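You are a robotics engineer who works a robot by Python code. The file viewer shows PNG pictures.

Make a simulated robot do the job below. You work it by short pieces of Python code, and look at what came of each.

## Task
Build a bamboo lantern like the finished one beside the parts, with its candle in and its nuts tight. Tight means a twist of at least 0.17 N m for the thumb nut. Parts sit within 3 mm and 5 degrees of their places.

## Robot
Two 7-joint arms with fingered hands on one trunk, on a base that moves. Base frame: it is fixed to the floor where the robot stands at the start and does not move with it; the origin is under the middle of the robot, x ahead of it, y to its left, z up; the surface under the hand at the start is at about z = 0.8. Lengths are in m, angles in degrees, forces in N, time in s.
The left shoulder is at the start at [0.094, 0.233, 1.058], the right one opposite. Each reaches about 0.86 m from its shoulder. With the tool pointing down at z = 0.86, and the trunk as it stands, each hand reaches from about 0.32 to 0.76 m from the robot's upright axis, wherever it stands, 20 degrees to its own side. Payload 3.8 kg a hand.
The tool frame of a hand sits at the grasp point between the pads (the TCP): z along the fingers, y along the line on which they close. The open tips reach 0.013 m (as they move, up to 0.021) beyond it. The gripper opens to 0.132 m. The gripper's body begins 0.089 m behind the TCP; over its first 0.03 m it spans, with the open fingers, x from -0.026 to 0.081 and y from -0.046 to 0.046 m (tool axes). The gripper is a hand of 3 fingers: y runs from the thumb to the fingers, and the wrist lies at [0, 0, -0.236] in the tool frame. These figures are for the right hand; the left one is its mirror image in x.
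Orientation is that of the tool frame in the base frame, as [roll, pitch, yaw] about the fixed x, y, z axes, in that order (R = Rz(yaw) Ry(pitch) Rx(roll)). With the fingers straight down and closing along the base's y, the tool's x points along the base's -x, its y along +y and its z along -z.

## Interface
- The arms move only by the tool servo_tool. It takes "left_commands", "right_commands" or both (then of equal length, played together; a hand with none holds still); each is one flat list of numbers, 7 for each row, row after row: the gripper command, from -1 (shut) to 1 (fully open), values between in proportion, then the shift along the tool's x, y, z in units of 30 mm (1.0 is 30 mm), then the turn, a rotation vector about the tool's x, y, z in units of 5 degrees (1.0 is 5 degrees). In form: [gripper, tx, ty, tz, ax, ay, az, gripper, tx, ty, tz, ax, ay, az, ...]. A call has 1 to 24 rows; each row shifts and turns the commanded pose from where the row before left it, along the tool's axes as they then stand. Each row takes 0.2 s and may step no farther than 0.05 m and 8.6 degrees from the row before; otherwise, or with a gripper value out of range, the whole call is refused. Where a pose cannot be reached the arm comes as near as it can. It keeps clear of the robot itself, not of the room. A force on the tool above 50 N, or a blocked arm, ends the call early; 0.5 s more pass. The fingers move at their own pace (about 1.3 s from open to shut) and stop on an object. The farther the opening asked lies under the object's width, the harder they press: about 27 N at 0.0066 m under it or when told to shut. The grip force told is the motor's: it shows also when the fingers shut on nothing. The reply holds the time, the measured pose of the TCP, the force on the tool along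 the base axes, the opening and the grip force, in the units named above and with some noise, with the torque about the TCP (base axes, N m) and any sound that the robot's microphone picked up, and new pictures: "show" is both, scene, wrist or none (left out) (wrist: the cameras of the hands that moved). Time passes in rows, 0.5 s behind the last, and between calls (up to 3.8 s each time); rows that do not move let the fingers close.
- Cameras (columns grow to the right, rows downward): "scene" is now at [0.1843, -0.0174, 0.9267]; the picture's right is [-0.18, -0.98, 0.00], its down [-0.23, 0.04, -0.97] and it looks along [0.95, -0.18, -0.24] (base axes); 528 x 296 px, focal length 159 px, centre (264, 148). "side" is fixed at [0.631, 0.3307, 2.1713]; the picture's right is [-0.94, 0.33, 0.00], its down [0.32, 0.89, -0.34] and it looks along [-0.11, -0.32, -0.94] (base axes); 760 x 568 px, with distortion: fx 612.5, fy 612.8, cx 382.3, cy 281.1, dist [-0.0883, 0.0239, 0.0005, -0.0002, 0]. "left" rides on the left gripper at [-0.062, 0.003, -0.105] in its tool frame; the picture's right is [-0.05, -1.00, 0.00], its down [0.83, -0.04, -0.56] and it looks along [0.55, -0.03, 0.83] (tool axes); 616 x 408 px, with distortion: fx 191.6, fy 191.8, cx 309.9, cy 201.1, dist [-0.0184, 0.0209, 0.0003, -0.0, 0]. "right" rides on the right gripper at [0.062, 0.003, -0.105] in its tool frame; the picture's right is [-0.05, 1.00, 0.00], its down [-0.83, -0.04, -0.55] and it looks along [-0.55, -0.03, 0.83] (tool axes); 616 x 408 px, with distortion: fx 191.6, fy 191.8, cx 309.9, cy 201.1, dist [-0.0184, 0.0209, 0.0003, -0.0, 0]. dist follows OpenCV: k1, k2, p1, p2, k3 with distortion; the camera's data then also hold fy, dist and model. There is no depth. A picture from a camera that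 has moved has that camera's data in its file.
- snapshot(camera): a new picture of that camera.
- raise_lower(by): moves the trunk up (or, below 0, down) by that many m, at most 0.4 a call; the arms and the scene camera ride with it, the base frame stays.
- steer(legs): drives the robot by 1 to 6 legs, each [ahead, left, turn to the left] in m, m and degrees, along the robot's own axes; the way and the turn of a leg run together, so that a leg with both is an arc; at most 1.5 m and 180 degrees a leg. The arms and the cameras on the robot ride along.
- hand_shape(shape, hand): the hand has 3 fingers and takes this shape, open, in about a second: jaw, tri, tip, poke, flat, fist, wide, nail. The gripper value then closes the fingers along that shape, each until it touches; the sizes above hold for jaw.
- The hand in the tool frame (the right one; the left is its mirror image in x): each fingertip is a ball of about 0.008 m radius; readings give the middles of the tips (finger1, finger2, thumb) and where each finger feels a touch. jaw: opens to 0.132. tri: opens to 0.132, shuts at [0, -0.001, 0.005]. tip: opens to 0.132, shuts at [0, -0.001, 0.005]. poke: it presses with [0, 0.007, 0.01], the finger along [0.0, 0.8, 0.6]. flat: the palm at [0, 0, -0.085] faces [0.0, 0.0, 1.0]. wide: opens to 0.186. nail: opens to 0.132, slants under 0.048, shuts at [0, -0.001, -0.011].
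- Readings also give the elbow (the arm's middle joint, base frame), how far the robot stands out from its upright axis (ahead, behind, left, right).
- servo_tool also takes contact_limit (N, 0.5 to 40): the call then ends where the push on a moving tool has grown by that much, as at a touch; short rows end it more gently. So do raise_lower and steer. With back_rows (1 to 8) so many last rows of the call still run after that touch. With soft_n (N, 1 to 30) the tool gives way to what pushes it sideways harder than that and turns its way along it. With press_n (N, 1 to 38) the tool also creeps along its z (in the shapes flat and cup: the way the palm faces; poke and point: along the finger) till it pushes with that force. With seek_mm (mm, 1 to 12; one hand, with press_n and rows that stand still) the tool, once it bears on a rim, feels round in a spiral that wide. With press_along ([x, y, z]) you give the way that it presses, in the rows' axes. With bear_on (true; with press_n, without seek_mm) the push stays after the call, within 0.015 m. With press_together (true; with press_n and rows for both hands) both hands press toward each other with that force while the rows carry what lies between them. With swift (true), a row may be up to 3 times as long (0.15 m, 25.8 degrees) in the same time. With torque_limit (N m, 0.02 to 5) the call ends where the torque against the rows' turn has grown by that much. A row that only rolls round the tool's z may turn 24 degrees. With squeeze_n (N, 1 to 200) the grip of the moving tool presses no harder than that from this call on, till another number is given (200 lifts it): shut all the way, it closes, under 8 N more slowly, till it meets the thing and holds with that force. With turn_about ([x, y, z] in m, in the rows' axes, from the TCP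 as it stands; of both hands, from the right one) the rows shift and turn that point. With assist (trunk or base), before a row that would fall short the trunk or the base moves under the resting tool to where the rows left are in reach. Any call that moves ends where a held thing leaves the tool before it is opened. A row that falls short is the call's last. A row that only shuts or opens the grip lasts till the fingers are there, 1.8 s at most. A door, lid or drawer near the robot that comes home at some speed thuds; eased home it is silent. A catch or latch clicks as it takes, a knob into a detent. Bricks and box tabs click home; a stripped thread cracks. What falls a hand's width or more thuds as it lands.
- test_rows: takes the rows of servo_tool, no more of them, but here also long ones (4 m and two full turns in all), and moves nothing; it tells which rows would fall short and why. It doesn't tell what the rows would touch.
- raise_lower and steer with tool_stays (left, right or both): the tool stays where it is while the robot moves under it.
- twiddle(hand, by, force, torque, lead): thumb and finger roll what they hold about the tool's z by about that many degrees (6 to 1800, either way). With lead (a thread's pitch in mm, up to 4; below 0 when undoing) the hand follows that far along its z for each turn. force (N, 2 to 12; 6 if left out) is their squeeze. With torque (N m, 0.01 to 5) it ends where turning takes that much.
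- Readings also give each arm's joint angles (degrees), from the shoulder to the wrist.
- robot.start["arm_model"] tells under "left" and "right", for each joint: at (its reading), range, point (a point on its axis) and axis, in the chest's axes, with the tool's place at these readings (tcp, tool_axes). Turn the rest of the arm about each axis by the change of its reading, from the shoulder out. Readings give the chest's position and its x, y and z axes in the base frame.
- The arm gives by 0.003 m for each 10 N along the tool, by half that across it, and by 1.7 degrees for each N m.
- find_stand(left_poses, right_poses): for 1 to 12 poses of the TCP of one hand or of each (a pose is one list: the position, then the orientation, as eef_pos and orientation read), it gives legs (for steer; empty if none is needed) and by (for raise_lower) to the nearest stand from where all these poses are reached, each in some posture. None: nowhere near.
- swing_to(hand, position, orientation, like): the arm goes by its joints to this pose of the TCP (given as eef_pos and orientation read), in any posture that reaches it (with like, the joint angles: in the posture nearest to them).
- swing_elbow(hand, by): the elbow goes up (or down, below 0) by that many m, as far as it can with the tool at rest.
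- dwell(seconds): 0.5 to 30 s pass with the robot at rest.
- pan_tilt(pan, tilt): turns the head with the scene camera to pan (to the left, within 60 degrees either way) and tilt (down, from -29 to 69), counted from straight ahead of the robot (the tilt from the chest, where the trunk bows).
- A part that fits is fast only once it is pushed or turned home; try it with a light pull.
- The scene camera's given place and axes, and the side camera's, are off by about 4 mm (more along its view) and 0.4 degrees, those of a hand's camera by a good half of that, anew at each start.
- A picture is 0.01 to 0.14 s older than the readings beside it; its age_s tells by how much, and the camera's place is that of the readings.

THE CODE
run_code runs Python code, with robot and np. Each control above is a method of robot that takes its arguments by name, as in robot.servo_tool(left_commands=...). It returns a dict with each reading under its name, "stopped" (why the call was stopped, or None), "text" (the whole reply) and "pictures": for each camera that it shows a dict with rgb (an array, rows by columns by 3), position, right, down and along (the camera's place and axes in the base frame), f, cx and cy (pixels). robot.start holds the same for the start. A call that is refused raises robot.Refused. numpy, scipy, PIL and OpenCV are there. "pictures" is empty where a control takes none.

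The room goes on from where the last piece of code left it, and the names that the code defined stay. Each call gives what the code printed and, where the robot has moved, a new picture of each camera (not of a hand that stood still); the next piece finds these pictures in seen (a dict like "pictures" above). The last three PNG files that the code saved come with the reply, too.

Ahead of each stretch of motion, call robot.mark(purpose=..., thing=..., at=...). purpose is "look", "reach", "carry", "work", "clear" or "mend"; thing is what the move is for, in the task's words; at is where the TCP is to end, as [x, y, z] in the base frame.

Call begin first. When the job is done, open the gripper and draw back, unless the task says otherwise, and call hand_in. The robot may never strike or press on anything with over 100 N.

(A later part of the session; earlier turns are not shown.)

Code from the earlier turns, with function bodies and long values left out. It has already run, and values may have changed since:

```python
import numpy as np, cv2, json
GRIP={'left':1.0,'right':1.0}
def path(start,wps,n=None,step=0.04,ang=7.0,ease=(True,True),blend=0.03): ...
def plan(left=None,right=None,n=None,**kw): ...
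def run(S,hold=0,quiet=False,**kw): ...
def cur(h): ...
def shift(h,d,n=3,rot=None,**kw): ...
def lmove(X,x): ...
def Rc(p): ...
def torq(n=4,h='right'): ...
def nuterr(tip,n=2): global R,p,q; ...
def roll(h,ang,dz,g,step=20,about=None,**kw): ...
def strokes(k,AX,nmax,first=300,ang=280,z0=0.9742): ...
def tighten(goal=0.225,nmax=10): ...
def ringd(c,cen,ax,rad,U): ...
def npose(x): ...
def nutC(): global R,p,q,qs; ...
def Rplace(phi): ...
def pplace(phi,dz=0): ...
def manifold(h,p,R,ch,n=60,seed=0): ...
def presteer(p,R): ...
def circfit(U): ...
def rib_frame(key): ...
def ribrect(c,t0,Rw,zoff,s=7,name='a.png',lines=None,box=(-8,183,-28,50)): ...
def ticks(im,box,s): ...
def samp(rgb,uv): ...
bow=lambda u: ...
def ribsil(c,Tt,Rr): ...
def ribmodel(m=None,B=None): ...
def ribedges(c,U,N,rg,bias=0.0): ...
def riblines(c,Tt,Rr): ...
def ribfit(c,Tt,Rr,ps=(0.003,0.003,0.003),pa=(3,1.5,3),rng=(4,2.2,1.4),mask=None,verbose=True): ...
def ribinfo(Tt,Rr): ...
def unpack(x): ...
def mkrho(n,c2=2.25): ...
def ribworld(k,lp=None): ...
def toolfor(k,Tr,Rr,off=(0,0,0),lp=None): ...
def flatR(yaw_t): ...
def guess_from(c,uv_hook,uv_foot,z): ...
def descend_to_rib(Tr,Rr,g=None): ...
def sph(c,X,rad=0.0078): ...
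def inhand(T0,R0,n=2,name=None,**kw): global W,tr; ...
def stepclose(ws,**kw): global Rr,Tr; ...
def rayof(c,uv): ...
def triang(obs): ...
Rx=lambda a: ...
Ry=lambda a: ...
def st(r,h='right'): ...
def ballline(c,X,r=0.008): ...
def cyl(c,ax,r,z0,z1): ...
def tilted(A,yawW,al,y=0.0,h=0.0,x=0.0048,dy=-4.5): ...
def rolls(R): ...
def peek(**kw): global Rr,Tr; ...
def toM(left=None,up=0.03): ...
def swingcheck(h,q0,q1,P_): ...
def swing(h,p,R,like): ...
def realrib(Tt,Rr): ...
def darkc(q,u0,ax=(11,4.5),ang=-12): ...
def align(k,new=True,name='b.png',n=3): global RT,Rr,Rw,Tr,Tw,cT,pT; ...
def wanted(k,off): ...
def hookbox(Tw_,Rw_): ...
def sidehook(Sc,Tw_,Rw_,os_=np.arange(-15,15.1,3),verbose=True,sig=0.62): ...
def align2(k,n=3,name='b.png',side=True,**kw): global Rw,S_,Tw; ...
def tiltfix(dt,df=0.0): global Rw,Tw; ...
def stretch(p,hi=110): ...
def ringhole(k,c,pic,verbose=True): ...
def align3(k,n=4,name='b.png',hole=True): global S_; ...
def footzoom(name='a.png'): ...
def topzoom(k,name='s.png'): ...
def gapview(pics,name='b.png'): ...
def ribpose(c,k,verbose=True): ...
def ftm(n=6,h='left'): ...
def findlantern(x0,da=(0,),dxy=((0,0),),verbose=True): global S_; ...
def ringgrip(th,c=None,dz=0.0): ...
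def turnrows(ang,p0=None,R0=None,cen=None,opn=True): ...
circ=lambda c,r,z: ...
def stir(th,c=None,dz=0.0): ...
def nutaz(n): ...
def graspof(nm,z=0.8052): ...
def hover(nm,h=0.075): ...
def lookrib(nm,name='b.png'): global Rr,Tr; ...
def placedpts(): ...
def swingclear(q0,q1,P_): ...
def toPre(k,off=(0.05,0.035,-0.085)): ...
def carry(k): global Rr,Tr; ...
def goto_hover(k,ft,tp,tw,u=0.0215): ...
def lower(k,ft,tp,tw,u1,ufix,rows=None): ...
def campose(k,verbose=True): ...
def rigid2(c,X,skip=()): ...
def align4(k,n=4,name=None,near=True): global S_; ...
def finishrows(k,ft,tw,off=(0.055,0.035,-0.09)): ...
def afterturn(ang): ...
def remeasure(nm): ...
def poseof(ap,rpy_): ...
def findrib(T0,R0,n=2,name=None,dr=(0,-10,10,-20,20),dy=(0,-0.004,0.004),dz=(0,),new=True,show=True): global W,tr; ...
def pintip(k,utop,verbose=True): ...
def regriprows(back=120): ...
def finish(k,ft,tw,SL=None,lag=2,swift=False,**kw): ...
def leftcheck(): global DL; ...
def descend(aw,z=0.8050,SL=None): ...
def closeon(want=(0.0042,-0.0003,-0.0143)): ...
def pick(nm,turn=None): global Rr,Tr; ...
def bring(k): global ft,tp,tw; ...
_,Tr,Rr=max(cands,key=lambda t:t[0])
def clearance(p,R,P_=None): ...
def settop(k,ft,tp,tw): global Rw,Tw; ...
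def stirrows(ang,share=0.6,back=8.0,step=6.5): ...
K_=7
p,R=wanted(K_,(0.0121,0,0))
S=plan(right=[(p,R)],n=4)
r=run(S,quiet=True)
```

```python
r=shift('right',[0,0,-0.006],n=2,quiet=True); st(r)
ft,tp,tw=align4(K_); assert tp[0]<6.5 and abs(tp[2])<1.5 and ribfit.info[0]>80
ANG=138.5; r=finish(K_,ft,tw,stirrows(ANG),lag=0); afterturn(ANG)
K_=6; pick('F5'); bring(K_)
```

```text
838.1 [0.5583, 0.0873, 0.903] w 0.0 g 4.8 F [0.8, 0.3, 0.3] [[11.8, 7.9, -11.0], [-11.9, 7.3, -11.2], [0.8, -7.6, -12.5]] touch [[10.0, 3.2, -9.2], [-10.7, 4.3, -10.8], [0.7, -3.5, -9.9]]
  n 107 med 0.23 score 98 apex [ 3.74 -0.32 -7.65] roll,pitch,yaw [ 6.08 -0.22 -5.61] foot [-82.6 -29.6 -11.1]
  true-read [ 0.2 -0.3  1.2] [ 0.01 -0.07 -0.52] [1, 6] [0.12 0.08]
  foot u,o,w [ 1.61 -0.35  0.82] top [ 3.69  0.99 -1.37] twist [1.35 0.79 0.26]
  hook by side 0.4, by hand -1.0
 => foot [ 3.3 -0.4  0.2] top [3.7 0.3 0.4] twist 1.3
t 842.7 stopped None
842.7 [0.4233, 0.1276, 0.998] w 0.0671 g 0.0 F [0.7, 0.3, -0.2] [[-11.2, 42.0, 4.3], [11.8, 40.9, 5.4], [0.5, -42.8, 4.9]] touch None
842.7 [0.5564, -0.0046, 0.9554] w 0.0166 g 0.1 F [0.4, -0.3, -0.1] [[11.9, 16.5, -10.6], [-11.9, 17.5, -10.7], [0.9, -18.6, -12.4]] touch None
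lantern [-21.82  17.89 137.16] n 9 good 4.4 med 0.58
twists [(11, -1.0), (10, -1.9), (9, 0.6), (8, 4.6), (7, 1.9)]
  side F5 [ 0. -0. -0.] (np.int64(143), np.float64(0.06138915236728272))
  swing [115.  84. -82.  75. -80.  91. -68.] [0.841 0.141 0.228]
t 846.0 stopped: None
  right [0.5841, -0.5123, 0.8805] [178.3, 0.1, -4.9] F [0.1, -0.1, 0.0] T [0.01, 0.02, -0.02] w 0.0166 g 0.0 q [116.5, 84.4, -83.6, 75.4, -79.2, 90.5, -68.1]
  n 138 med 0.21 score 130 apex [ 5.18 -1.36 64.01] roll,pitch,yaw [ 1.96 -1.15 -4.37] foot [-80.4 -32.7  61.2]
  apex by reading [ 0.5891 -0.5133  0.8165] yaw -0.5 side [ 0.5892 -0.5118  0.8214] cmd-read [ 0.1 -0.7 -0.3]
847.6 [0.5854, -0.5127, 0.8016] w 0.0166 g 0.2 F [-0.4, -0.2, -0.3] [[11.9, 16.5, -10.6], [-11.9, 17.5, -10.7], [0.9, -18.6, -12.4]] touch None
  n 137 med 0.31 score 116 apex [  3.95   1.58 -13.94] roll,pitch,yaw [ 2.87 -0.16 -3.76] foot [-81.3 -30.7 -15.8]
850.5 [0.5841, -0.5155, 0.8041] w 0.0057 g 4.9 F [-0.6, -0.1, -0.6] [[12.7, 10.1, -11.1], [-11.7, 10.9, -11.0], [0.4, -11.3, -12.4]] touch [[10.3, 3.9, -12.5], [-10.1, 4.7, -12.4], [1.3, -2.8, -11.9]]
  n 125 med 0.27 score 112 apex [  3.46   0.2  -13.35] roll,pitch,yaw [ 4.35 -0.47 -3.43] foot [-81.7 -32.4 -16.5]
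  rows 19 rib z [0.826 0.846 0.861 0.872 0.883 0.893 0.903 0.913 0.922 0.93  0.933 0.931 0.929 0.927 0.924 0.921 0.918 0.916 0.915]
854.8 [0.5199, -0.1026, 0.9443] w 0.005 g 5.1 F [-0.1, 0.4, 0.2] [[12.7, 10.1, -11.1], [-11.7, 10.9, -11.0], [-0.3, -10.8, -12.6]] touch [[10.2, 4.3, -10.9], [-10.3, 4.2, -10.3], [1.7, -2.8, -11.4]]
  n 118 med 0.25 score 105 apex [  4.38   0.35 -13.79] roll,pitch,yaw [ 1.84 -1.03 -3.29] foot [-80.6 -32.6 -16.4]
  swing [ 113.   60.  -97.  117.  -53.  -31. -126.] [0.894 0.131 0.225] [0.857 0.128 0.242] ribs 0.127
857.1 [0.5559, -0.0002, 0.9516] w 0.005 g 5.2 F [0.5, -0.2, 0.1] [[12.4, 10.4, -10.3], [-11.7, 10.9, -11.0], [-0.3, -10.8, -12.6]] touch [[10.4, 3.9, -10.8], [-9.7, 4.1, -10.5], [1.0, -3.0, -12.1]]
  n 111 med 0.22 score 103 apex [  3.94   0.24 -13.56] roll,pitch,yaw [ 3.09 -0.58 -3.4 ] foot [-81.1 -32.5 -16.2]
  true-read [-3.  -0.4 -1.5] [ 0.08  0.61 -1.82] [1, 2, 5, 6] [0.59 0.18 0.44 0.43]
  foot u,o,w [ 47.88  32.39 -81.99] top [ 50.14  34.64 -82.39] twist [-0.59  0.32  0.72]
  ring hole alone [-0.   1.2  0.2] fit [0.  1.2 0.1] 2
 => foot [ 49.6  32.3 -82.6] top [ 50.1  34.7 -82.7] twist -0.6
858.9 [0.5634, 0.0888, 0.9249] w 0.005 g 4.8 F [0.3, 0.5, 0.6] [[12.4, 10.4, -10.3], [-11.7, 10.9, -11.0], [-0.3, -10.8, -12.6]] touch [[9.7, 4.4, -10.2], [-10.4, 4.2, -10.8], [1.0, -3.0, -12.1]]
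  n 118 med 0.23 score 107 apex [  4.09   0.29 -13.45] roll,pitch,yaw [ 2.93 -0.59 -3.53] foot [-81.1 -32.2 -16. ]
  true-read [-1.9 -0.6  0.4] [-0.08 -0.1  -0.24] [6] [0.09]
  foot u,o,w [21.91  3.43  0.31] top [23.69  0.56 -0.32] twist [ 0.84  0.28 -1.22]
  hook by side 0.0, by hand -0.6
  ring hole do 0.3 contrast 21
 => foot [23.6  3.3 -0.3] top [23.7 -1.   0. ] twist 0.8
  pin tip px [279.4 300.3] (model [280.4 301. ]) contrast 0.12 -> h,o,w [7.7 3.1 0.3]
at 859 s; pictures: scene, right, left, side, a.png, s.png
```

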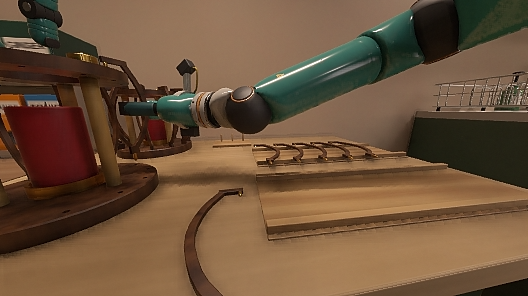

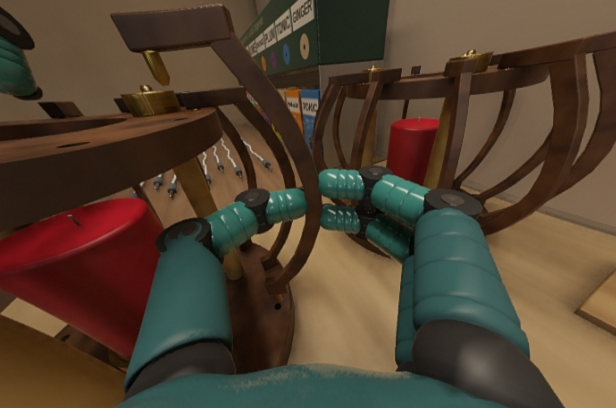

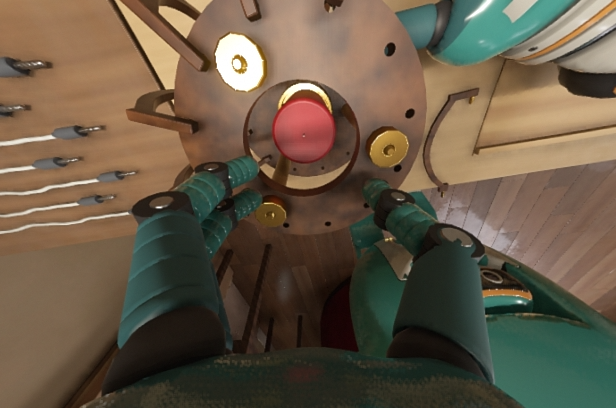

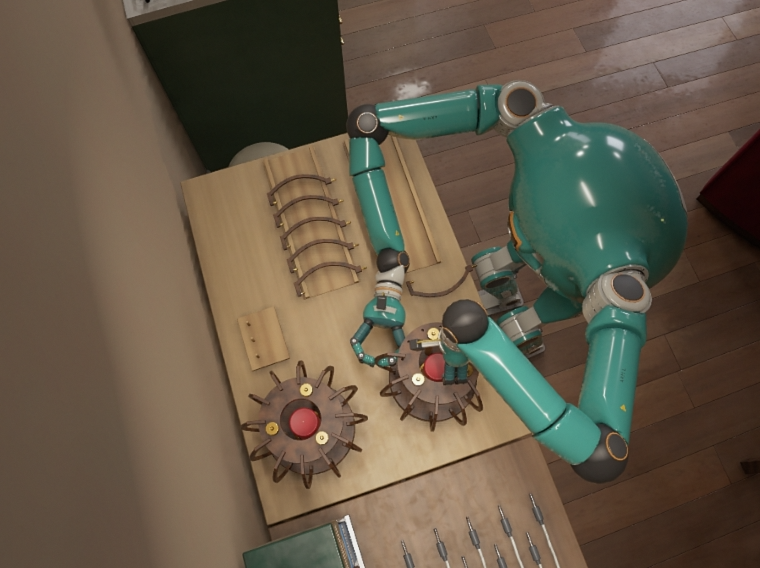

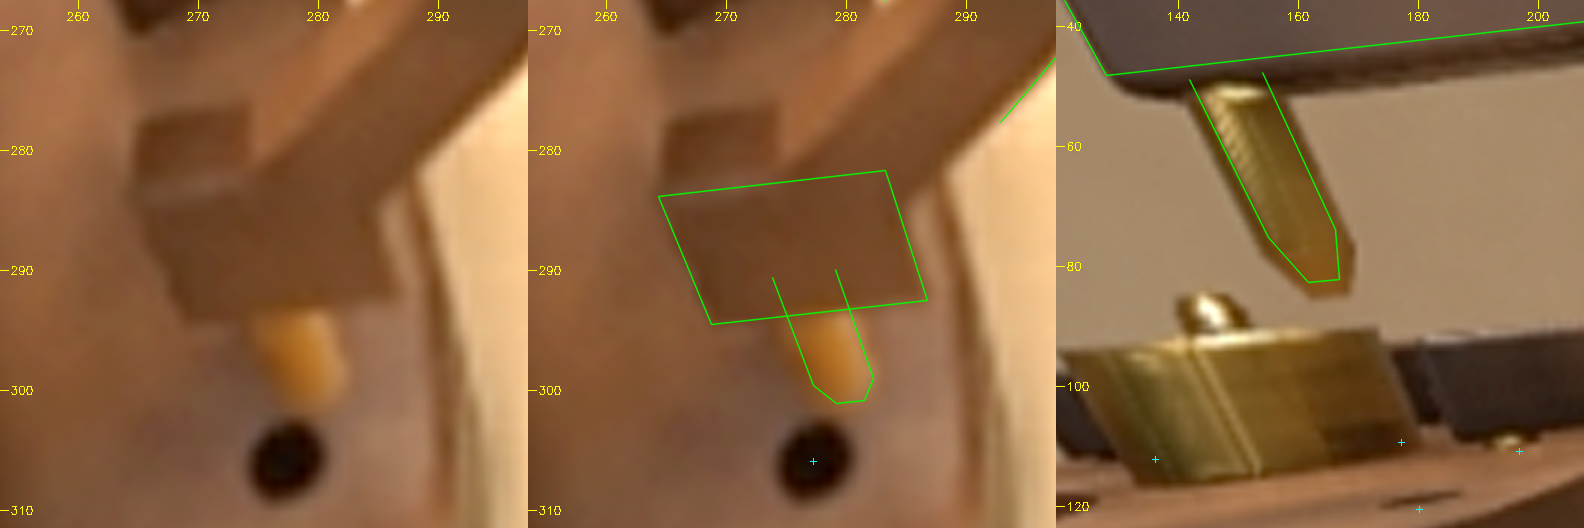

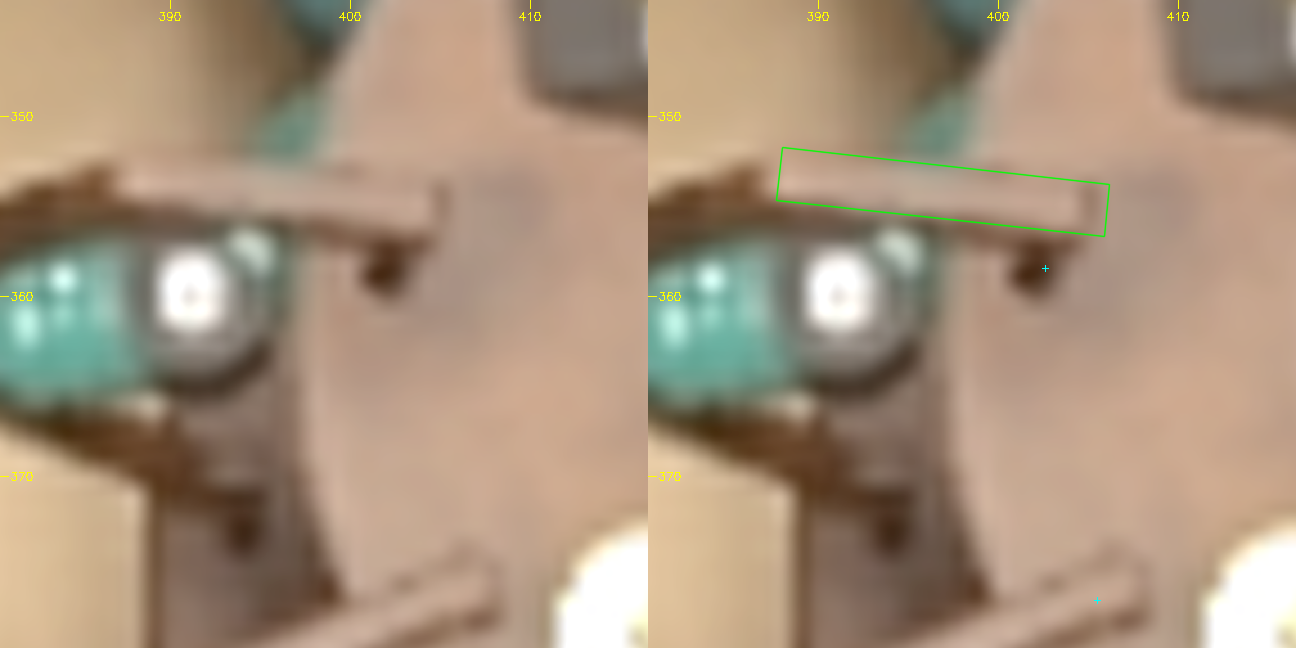

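```python
r=lower(K_,np.array([23.2,3.0,0.1]),np.array([23.2,-0.9,0.0]),0.8,12.8,19.5)
ft,tp,tw=align4(K_); footzoom(); topzoom(K_)
```

```text
860.3 [0.5615, 0.0881, 0.9138] w 0.0035 g 5.3 F [0.6, 0.4, 0.0] [[11.7, 8.4, -12.4], [-12.5, 9.3, -11.3], [-0.2, -9.1, -13.4]] touch [[11.0, 4.1, -12.2], [-10.1, 3.8, -11.7], [0.4, -3.4, -12.2]]
  n 110 med 0.30 score 96 apex [  3.3    0.33 -12.81] roll,pitch,yaw [ 5.9   0.29 -3.36] foot [-81.8 -32.4 -15.8]
  true-read [-0.8 -0.5  0.6] [-0.07 -0.14 -0.26] [6] [0.07]
  foot u,o,w [11.23  0.82 -0.07] top [13.35  2.21 -4.55] twist [3.73 1.5  0.29]
  hook by side -4.2, by hand -4.8
 => foot [12.9  0.7 -0.7] top [13.3  0.6 -4.2] twist 3.7
at 860 s; pictures: scene, right, side, a.png, s.png
```

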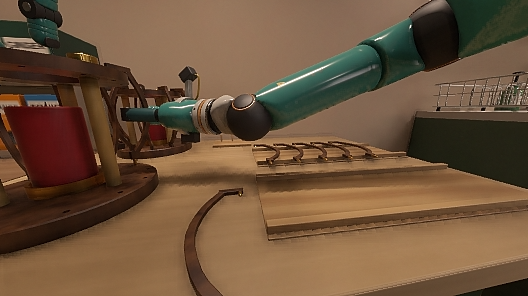

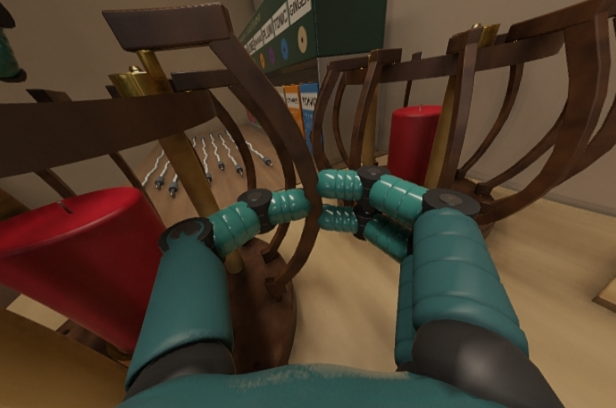

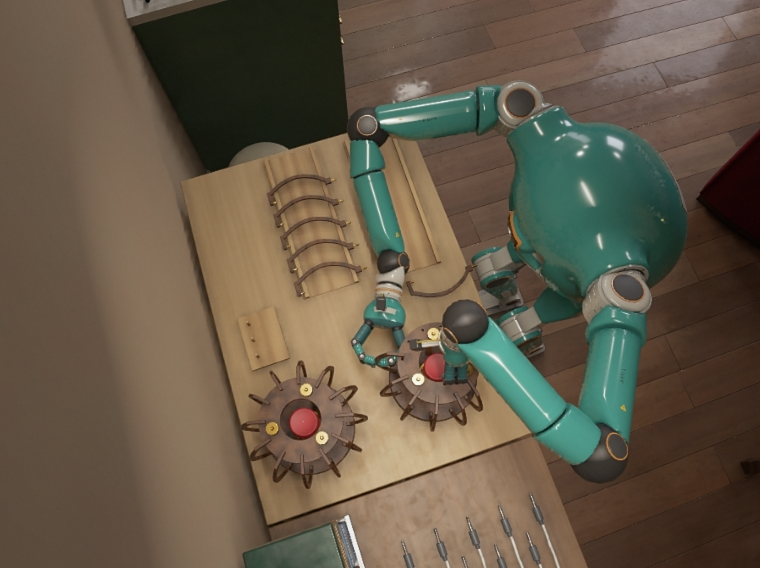

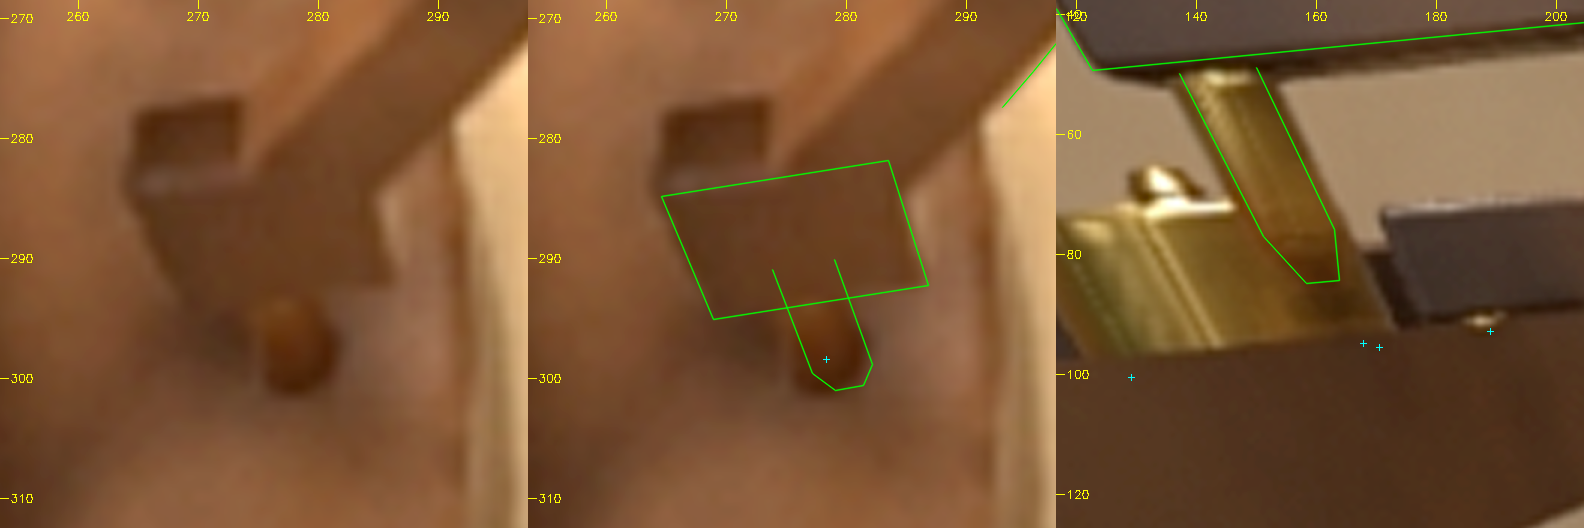

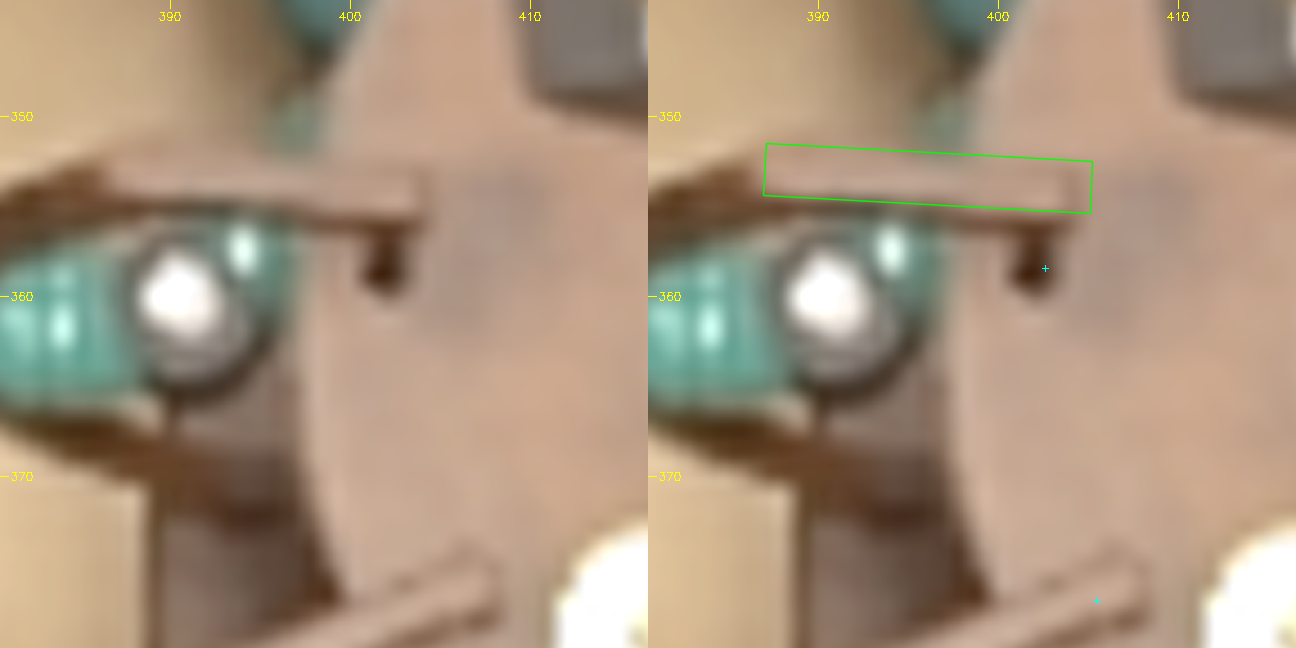

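```python
def tomouth(k,ft,tp,tw,gain=0.95,u1=10.0):
    keep=np.clip(tw,-2,2); u=max(tp[0],12.3); settop(k,[tp[0],0.3*ft[1],0.3*ft[2]],[tp[0],gain*tp[1],gain*tp[2]],tw-keep); p,R=wanted(k,(min(u,12.6)*1e-3,0,0)); big=np.hypot(tp[1],tp[2])
    S=plan(right=[(p,R)],n=2 if big<2 else 3 if big<5 else 4); dz=min(u,12.6)-u1; S['right']+=[(p-[0,0,dz*1e-3*f],R,GRIP['right']) for f in (0.45,1.0)]
    r=run(S,quiet=True); st(r); return r
r=tomouth(K_,ft,tp,tw); ft,tp,tw=align4(K_); footzoom(); topzoom(K_)
```

```text
861.6 [0.5631, 0.0879, 0.9095] w 0.0014 g 4.9 F [0.4, 0.0, 1.3] [[11.7, 7.6, -12.0], [-11.3, 7.9, -10.7], [0.2, -8.1, -13.6]] touch [[10.6, 4.1, -12.1], [-10.5, 4.0, -11.5], [-0.3, -2.5, -13.0]]
  n 102 med 0.23 score 87 apex [  3.     0.91 -13.29] roll,pitch,yaw [ 6.66  1.98 -1.97] foot [-81.2 -34.1 -14.5]
  true-read [-2.1  0.   0.8] [-0.05 -0.1  -0.23] [6] [0.08]
  foot u,o,w [ 7.96 -0.76  1.43] top [10.27  3.89 -4.21] twist [2.55 2.09 1.52]
  hook by side -3.5, by hand -4.5
 => foot [ 9.7 -0.9  0.8] top [10.3  2.1 -3.5] twist 2.6
at 862 s; pictures: scene, right, side, a.png, s.png
```

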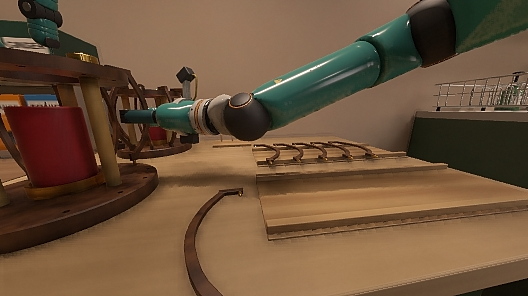

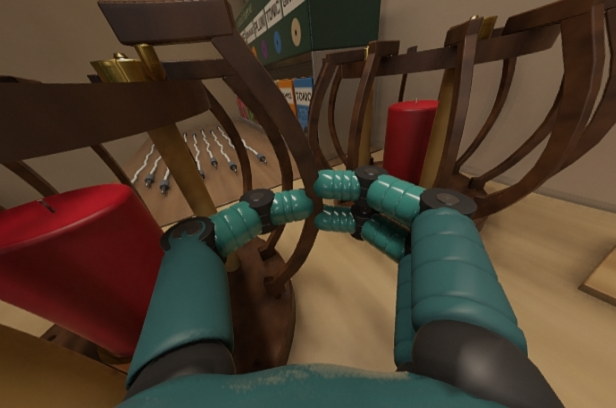

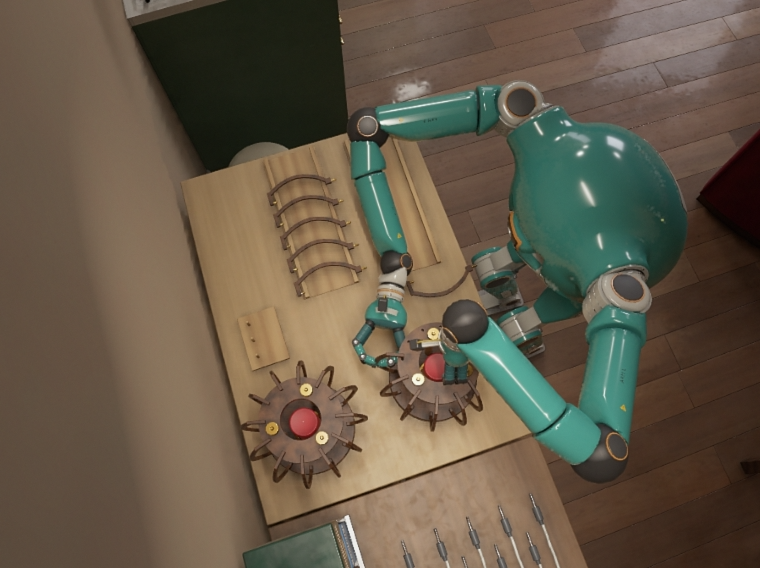

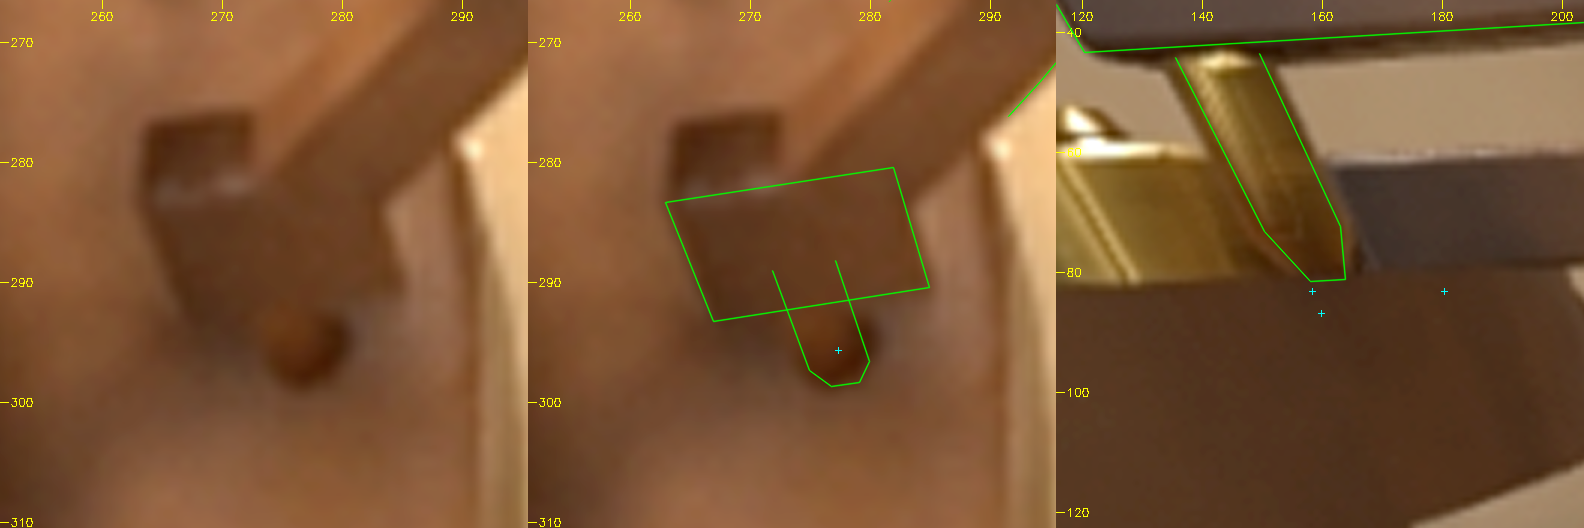

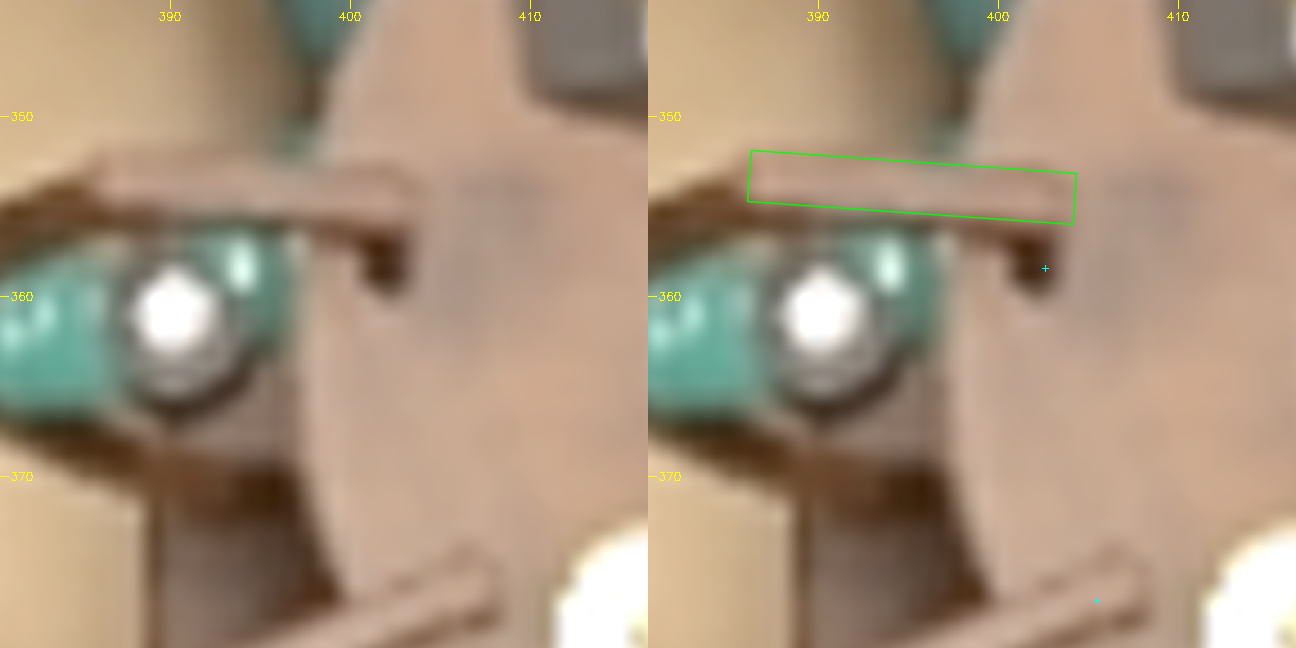

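```python
settop(K_,[10.2,0,0.2],[10.2,0.7,-3.4],0.0); p,R=wanted(K_,(0.0125,0,0)); pc,Rcm,g=cur('right')
S={'right':[(pc+[0,0,0.0018],Rcm,g)]+path((pc+[0,0,0.0018],Rcm,g),[(p,R,g)],n=3)}
r=run(S,quiet=True); st(r); ft,tp,tw=align4(K_); topzoom(K_)
```

```text
862.5 [0.5623, 0.0907, 0.9111] w 0.0 g 5.0 F [0.6, -0.2, -0.8] [[12.6, 7.2, -11.8], [-12.7, 7.5, -11.4], [-0.3, -6.7, -12.6]] touch [[11.4, 3.9, -11.1], [-11.2, 4.3, -12.0], [-0.1, -2.8, -12.1]]
  n 112 med 0.23 score 97 apex [  3.9    0.33 -11.63] roll,pitch,yaw [ 5.12  0.59 -3.03] foot [-81.  -33.  -13.7]
  true-read [-1.1 -0.6  0.5] [-0.08 -0.13 -0.25] [6] [0.07]
  foot u,o,w [9.37 0.21 2.09] top [11.48  0.71  4.03] twist [ 1.31 -0.72  0.07]
  hook by side 3.4, by hand 3.8
 => foot [11.1  0.1  1.5] top [11.5 -0.3  3.4] twist 1.3
at 863 s; pictures: scene, right, side, s.png
```

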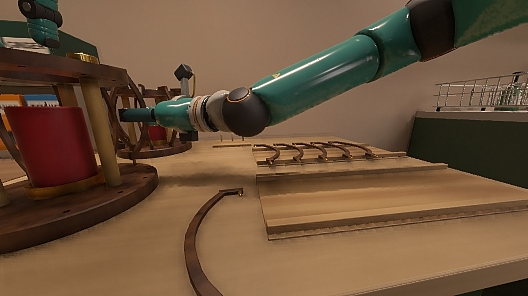

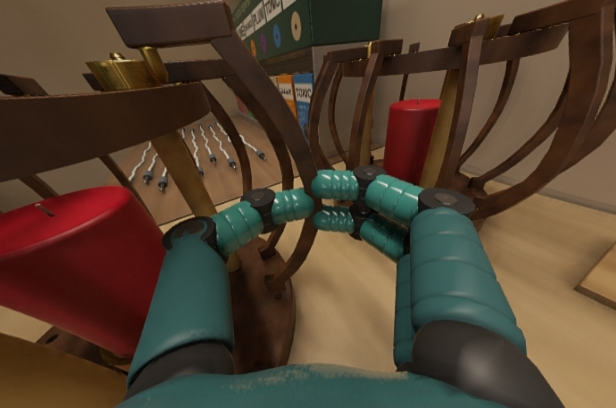

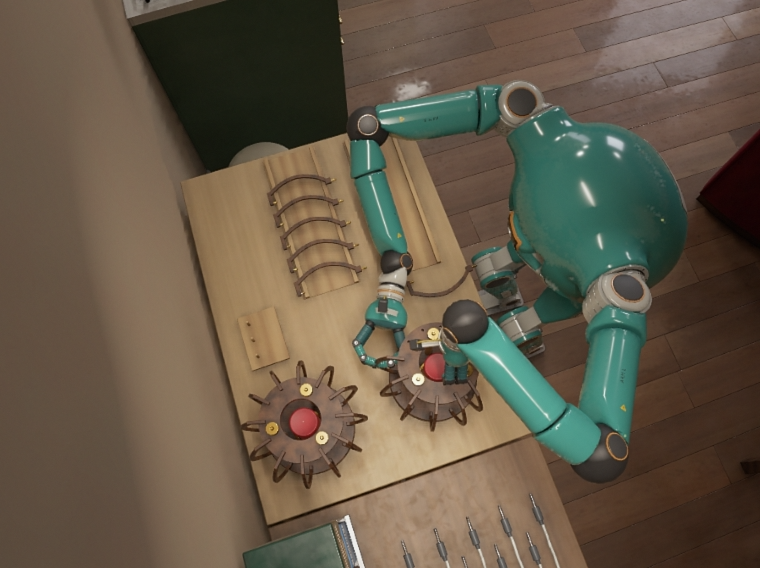

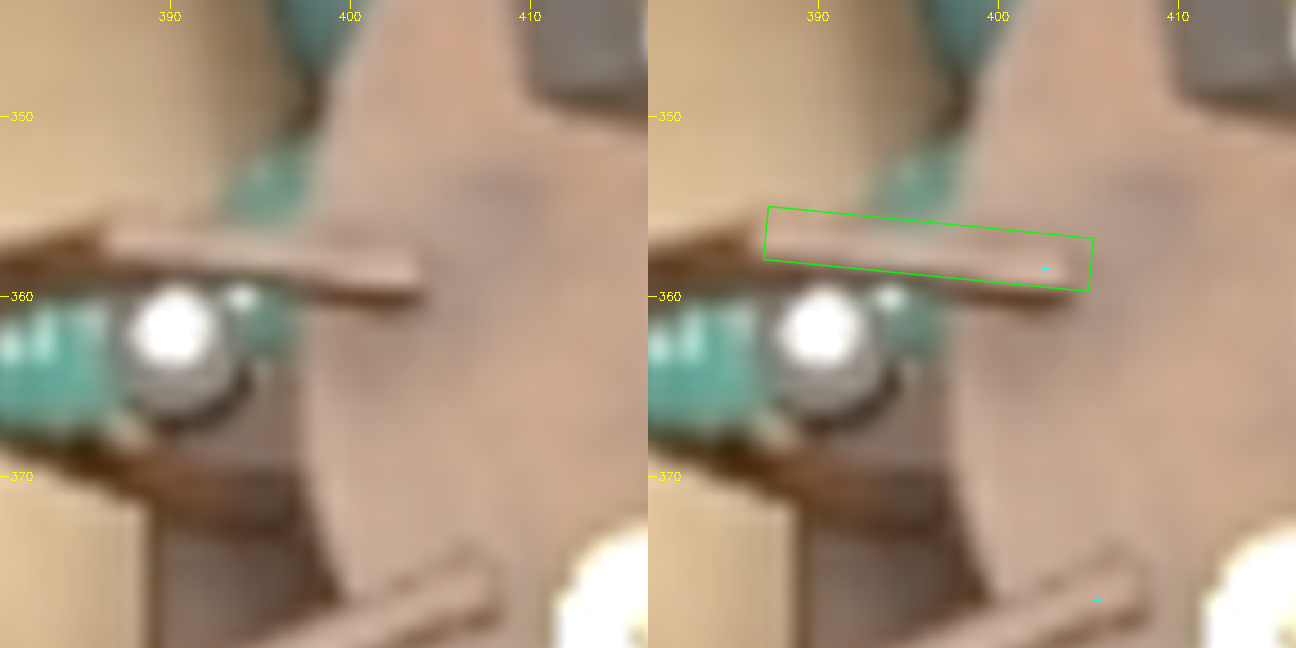

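```python
settop(K_,[11.5,0,1.0],[11.5,-0.1,3.3],0.0); p,R=wanted(K_,(0.0118,0,0)); S=plan(right=[(p,R)],n=3); S['right']+=[(p-[0,0,z],R,GRIP['right']) for z in (0.001,0.0028)]
r=run(S,quiet=True); st(r); ft,tp,tw=align4(K_); footzoom(); topzoom(K_)
```

```text
863.8 [0.5623, 0.0893, 0.9101] w 0.0 g 4.8 F [-0.6, 1.3, -1.1] [[12.6, 7.2, -11.8], [-12.7, 7.5, -11.4], [-0.3, -6.7, -12.6]] touch [[11.3, 4.0, -11.9], [-10.7, 4.2, -11.9], [0.1, -3.8, -12.1]]
  n 109 med 0.24 score 97 apex [  4.05   0.26 -10.91] roll,pitch,yaw [ 5.88  0.48 -3.17] foot [-80.9 -32.8 -13.6]
  true-read [-2.7 -0.3  0.9] [-0.06 -0.08 -0.23] [5] [0.03]
  foot u,o,w [ 8.96 -0.96  1.1 ] top [11.11  0.01  1.8 ] twist [ 2.09 -0.31  0.24]
  hook by side 1.9, by hand 1.5
 => foot [10.7 -1.1  0.5] top [11.1 -1.4  1.9] twist 2.1
at 864 s; pictures: scene, right, side, a.png, s.png
```

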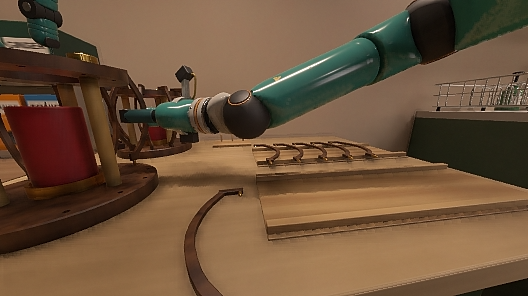

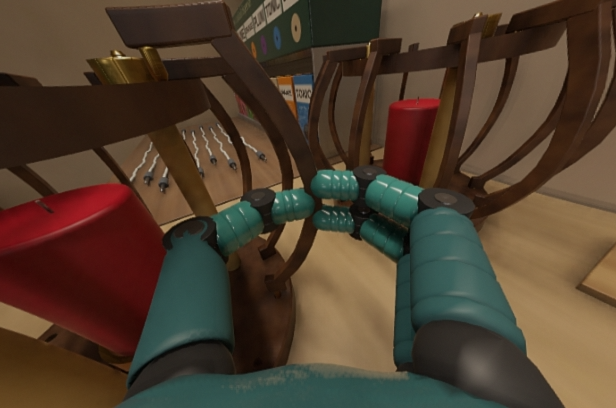

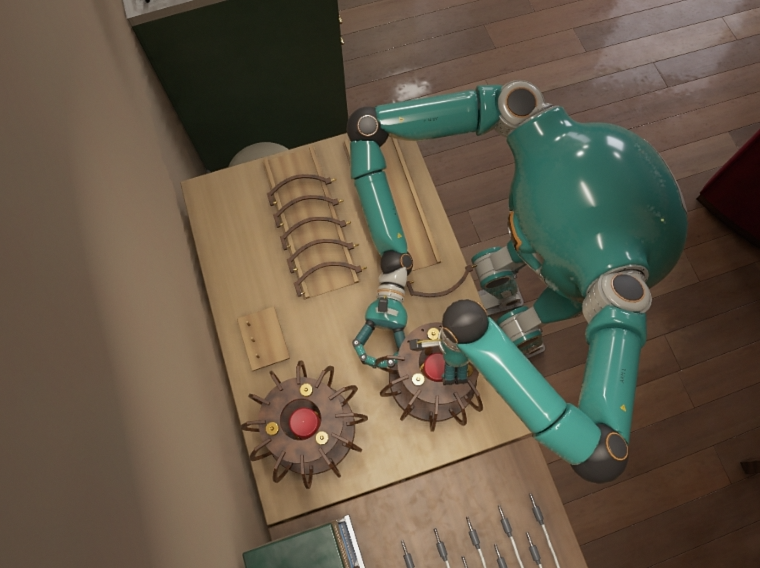

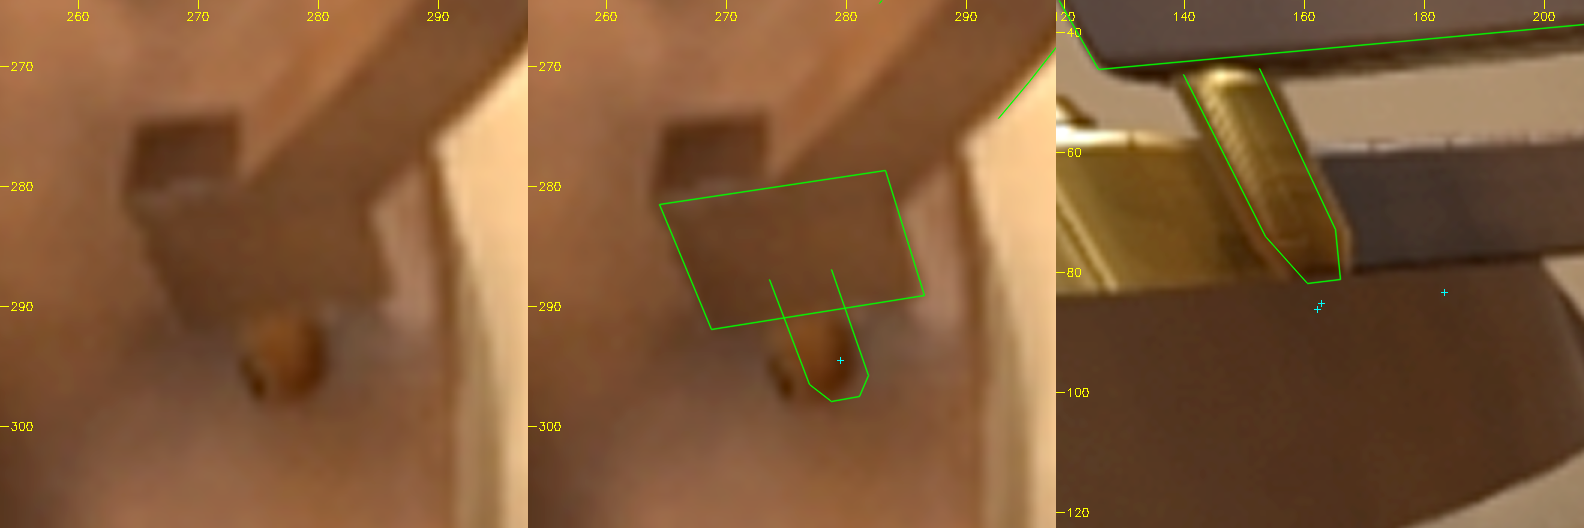

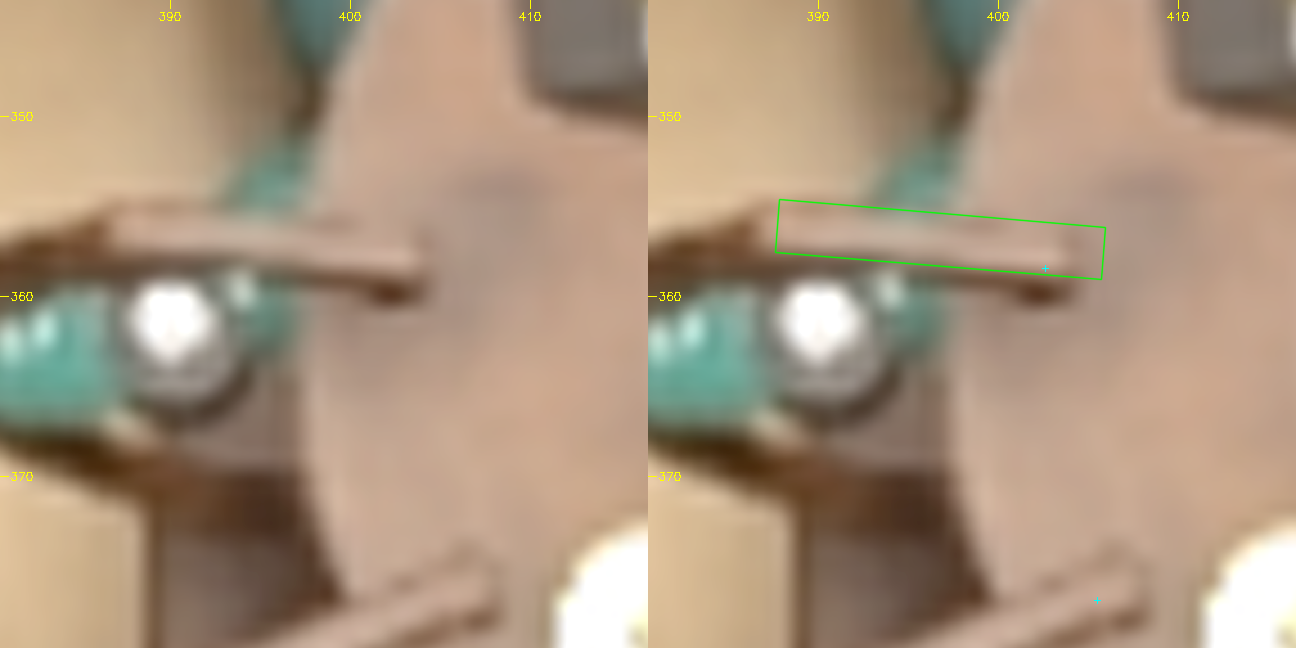

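```python
import inspect
ft,tp,tw=align4(K_); topzoom(K_)
```

```text
  n 110 med 0.26 score 96 apex [  4.1    0.23 -10.86] roll,pitch,yaw [ 6.01  0.35 -3.21] foot [-80.9 -32.7 -13.8]
  true-read [-1.5 -0.3  0.7] [-0.07 -0.12 -0.24] [6] [0.04]
  foot u,o,w [8.7  0.26 1.53] top [10.84  1.04  2.48] twist [ 2.21 -0.42  0.17]
  hook by side 1.8, by hand 2.2
 => foot [10.4  0.2  0.9] top [10.8  0.1  1.8] twist 2.2
at 864 s; pictures: s.png
```

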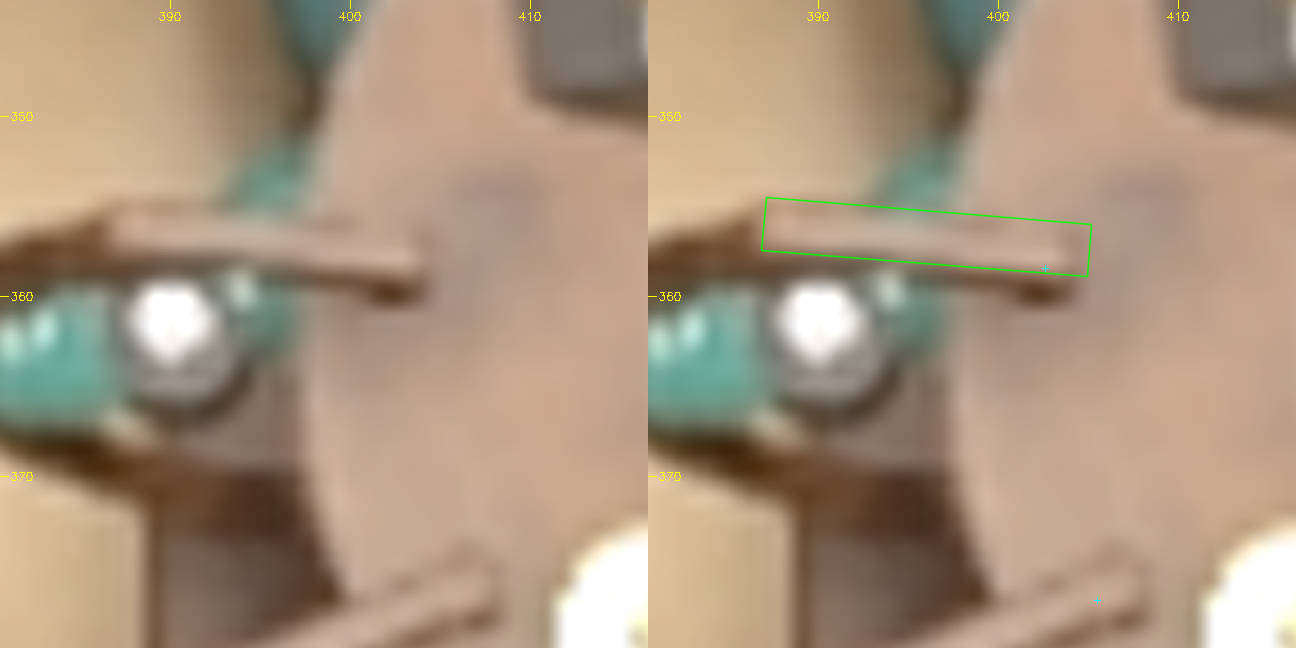

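```python
pF,_=toolfor(K_,Tr,Rr); robot.mark(purpose='carry',thing='rib',at=[float(x) for x in pF])
settop(K_,[tp[0],0.3*ft[1],0.6*ft[2]],[tp[0],tp[1],1.9],tw-2.0); p,R=wanted(K_,(0.0118,0,0)); print((p-cur('right')[0])*1e3)
S=plan(right=[(p,R)],n=2); S['right']+=[(p,R,GRIP['right'])]+[(p-[0,0,d*1e-3],R,GRIP['right']) for d in (1.5,3.5,6.0)]
r=run(S,quiet=True); st(r)
ft,tp,tw=align4(K_); topzoom(K_)
```

```text
[-0.6277 -1.2467  1.088 ]
865.4 [0.5608, 0.0875, 0.9038] w 0.0 g 4.6 F [-0.9, -0.2, 0.1] [[12.3, 6.9, -11.5], [-12.7, 7.5, -11.4], [-0.3, -6.7, -12.6]] touch [[11.2, 4.0, -12.2], [-11.0, 3.2, -12.1], [0.3, -3.2, -11.9]]
  n 108 med 0.25 score 97 apex [  4.56  -0.17 -10.19] roll,pitch,yaw [ 6.73  0.06 -3.27] foot [-80.5 -32.9 -14. ]
  true-read [-0.5 -1.6 -0.2] [ 0.09  0.47 -1.88] [0, 5] [0.1  0.13]
  foot u,o,w [ 2.18 -0.16  0.53] top [4.41 1.72 1.3 ] twist [ 0.7  -0.21  0.58]
  hook by side -0.1, by hand 1.0
 => foot [ 3.9 -0.3 -0.1] top [ 4.4  1.1 -0.1] twist 0.7
at 865 s; pictures: scene, right, side, s.png
```

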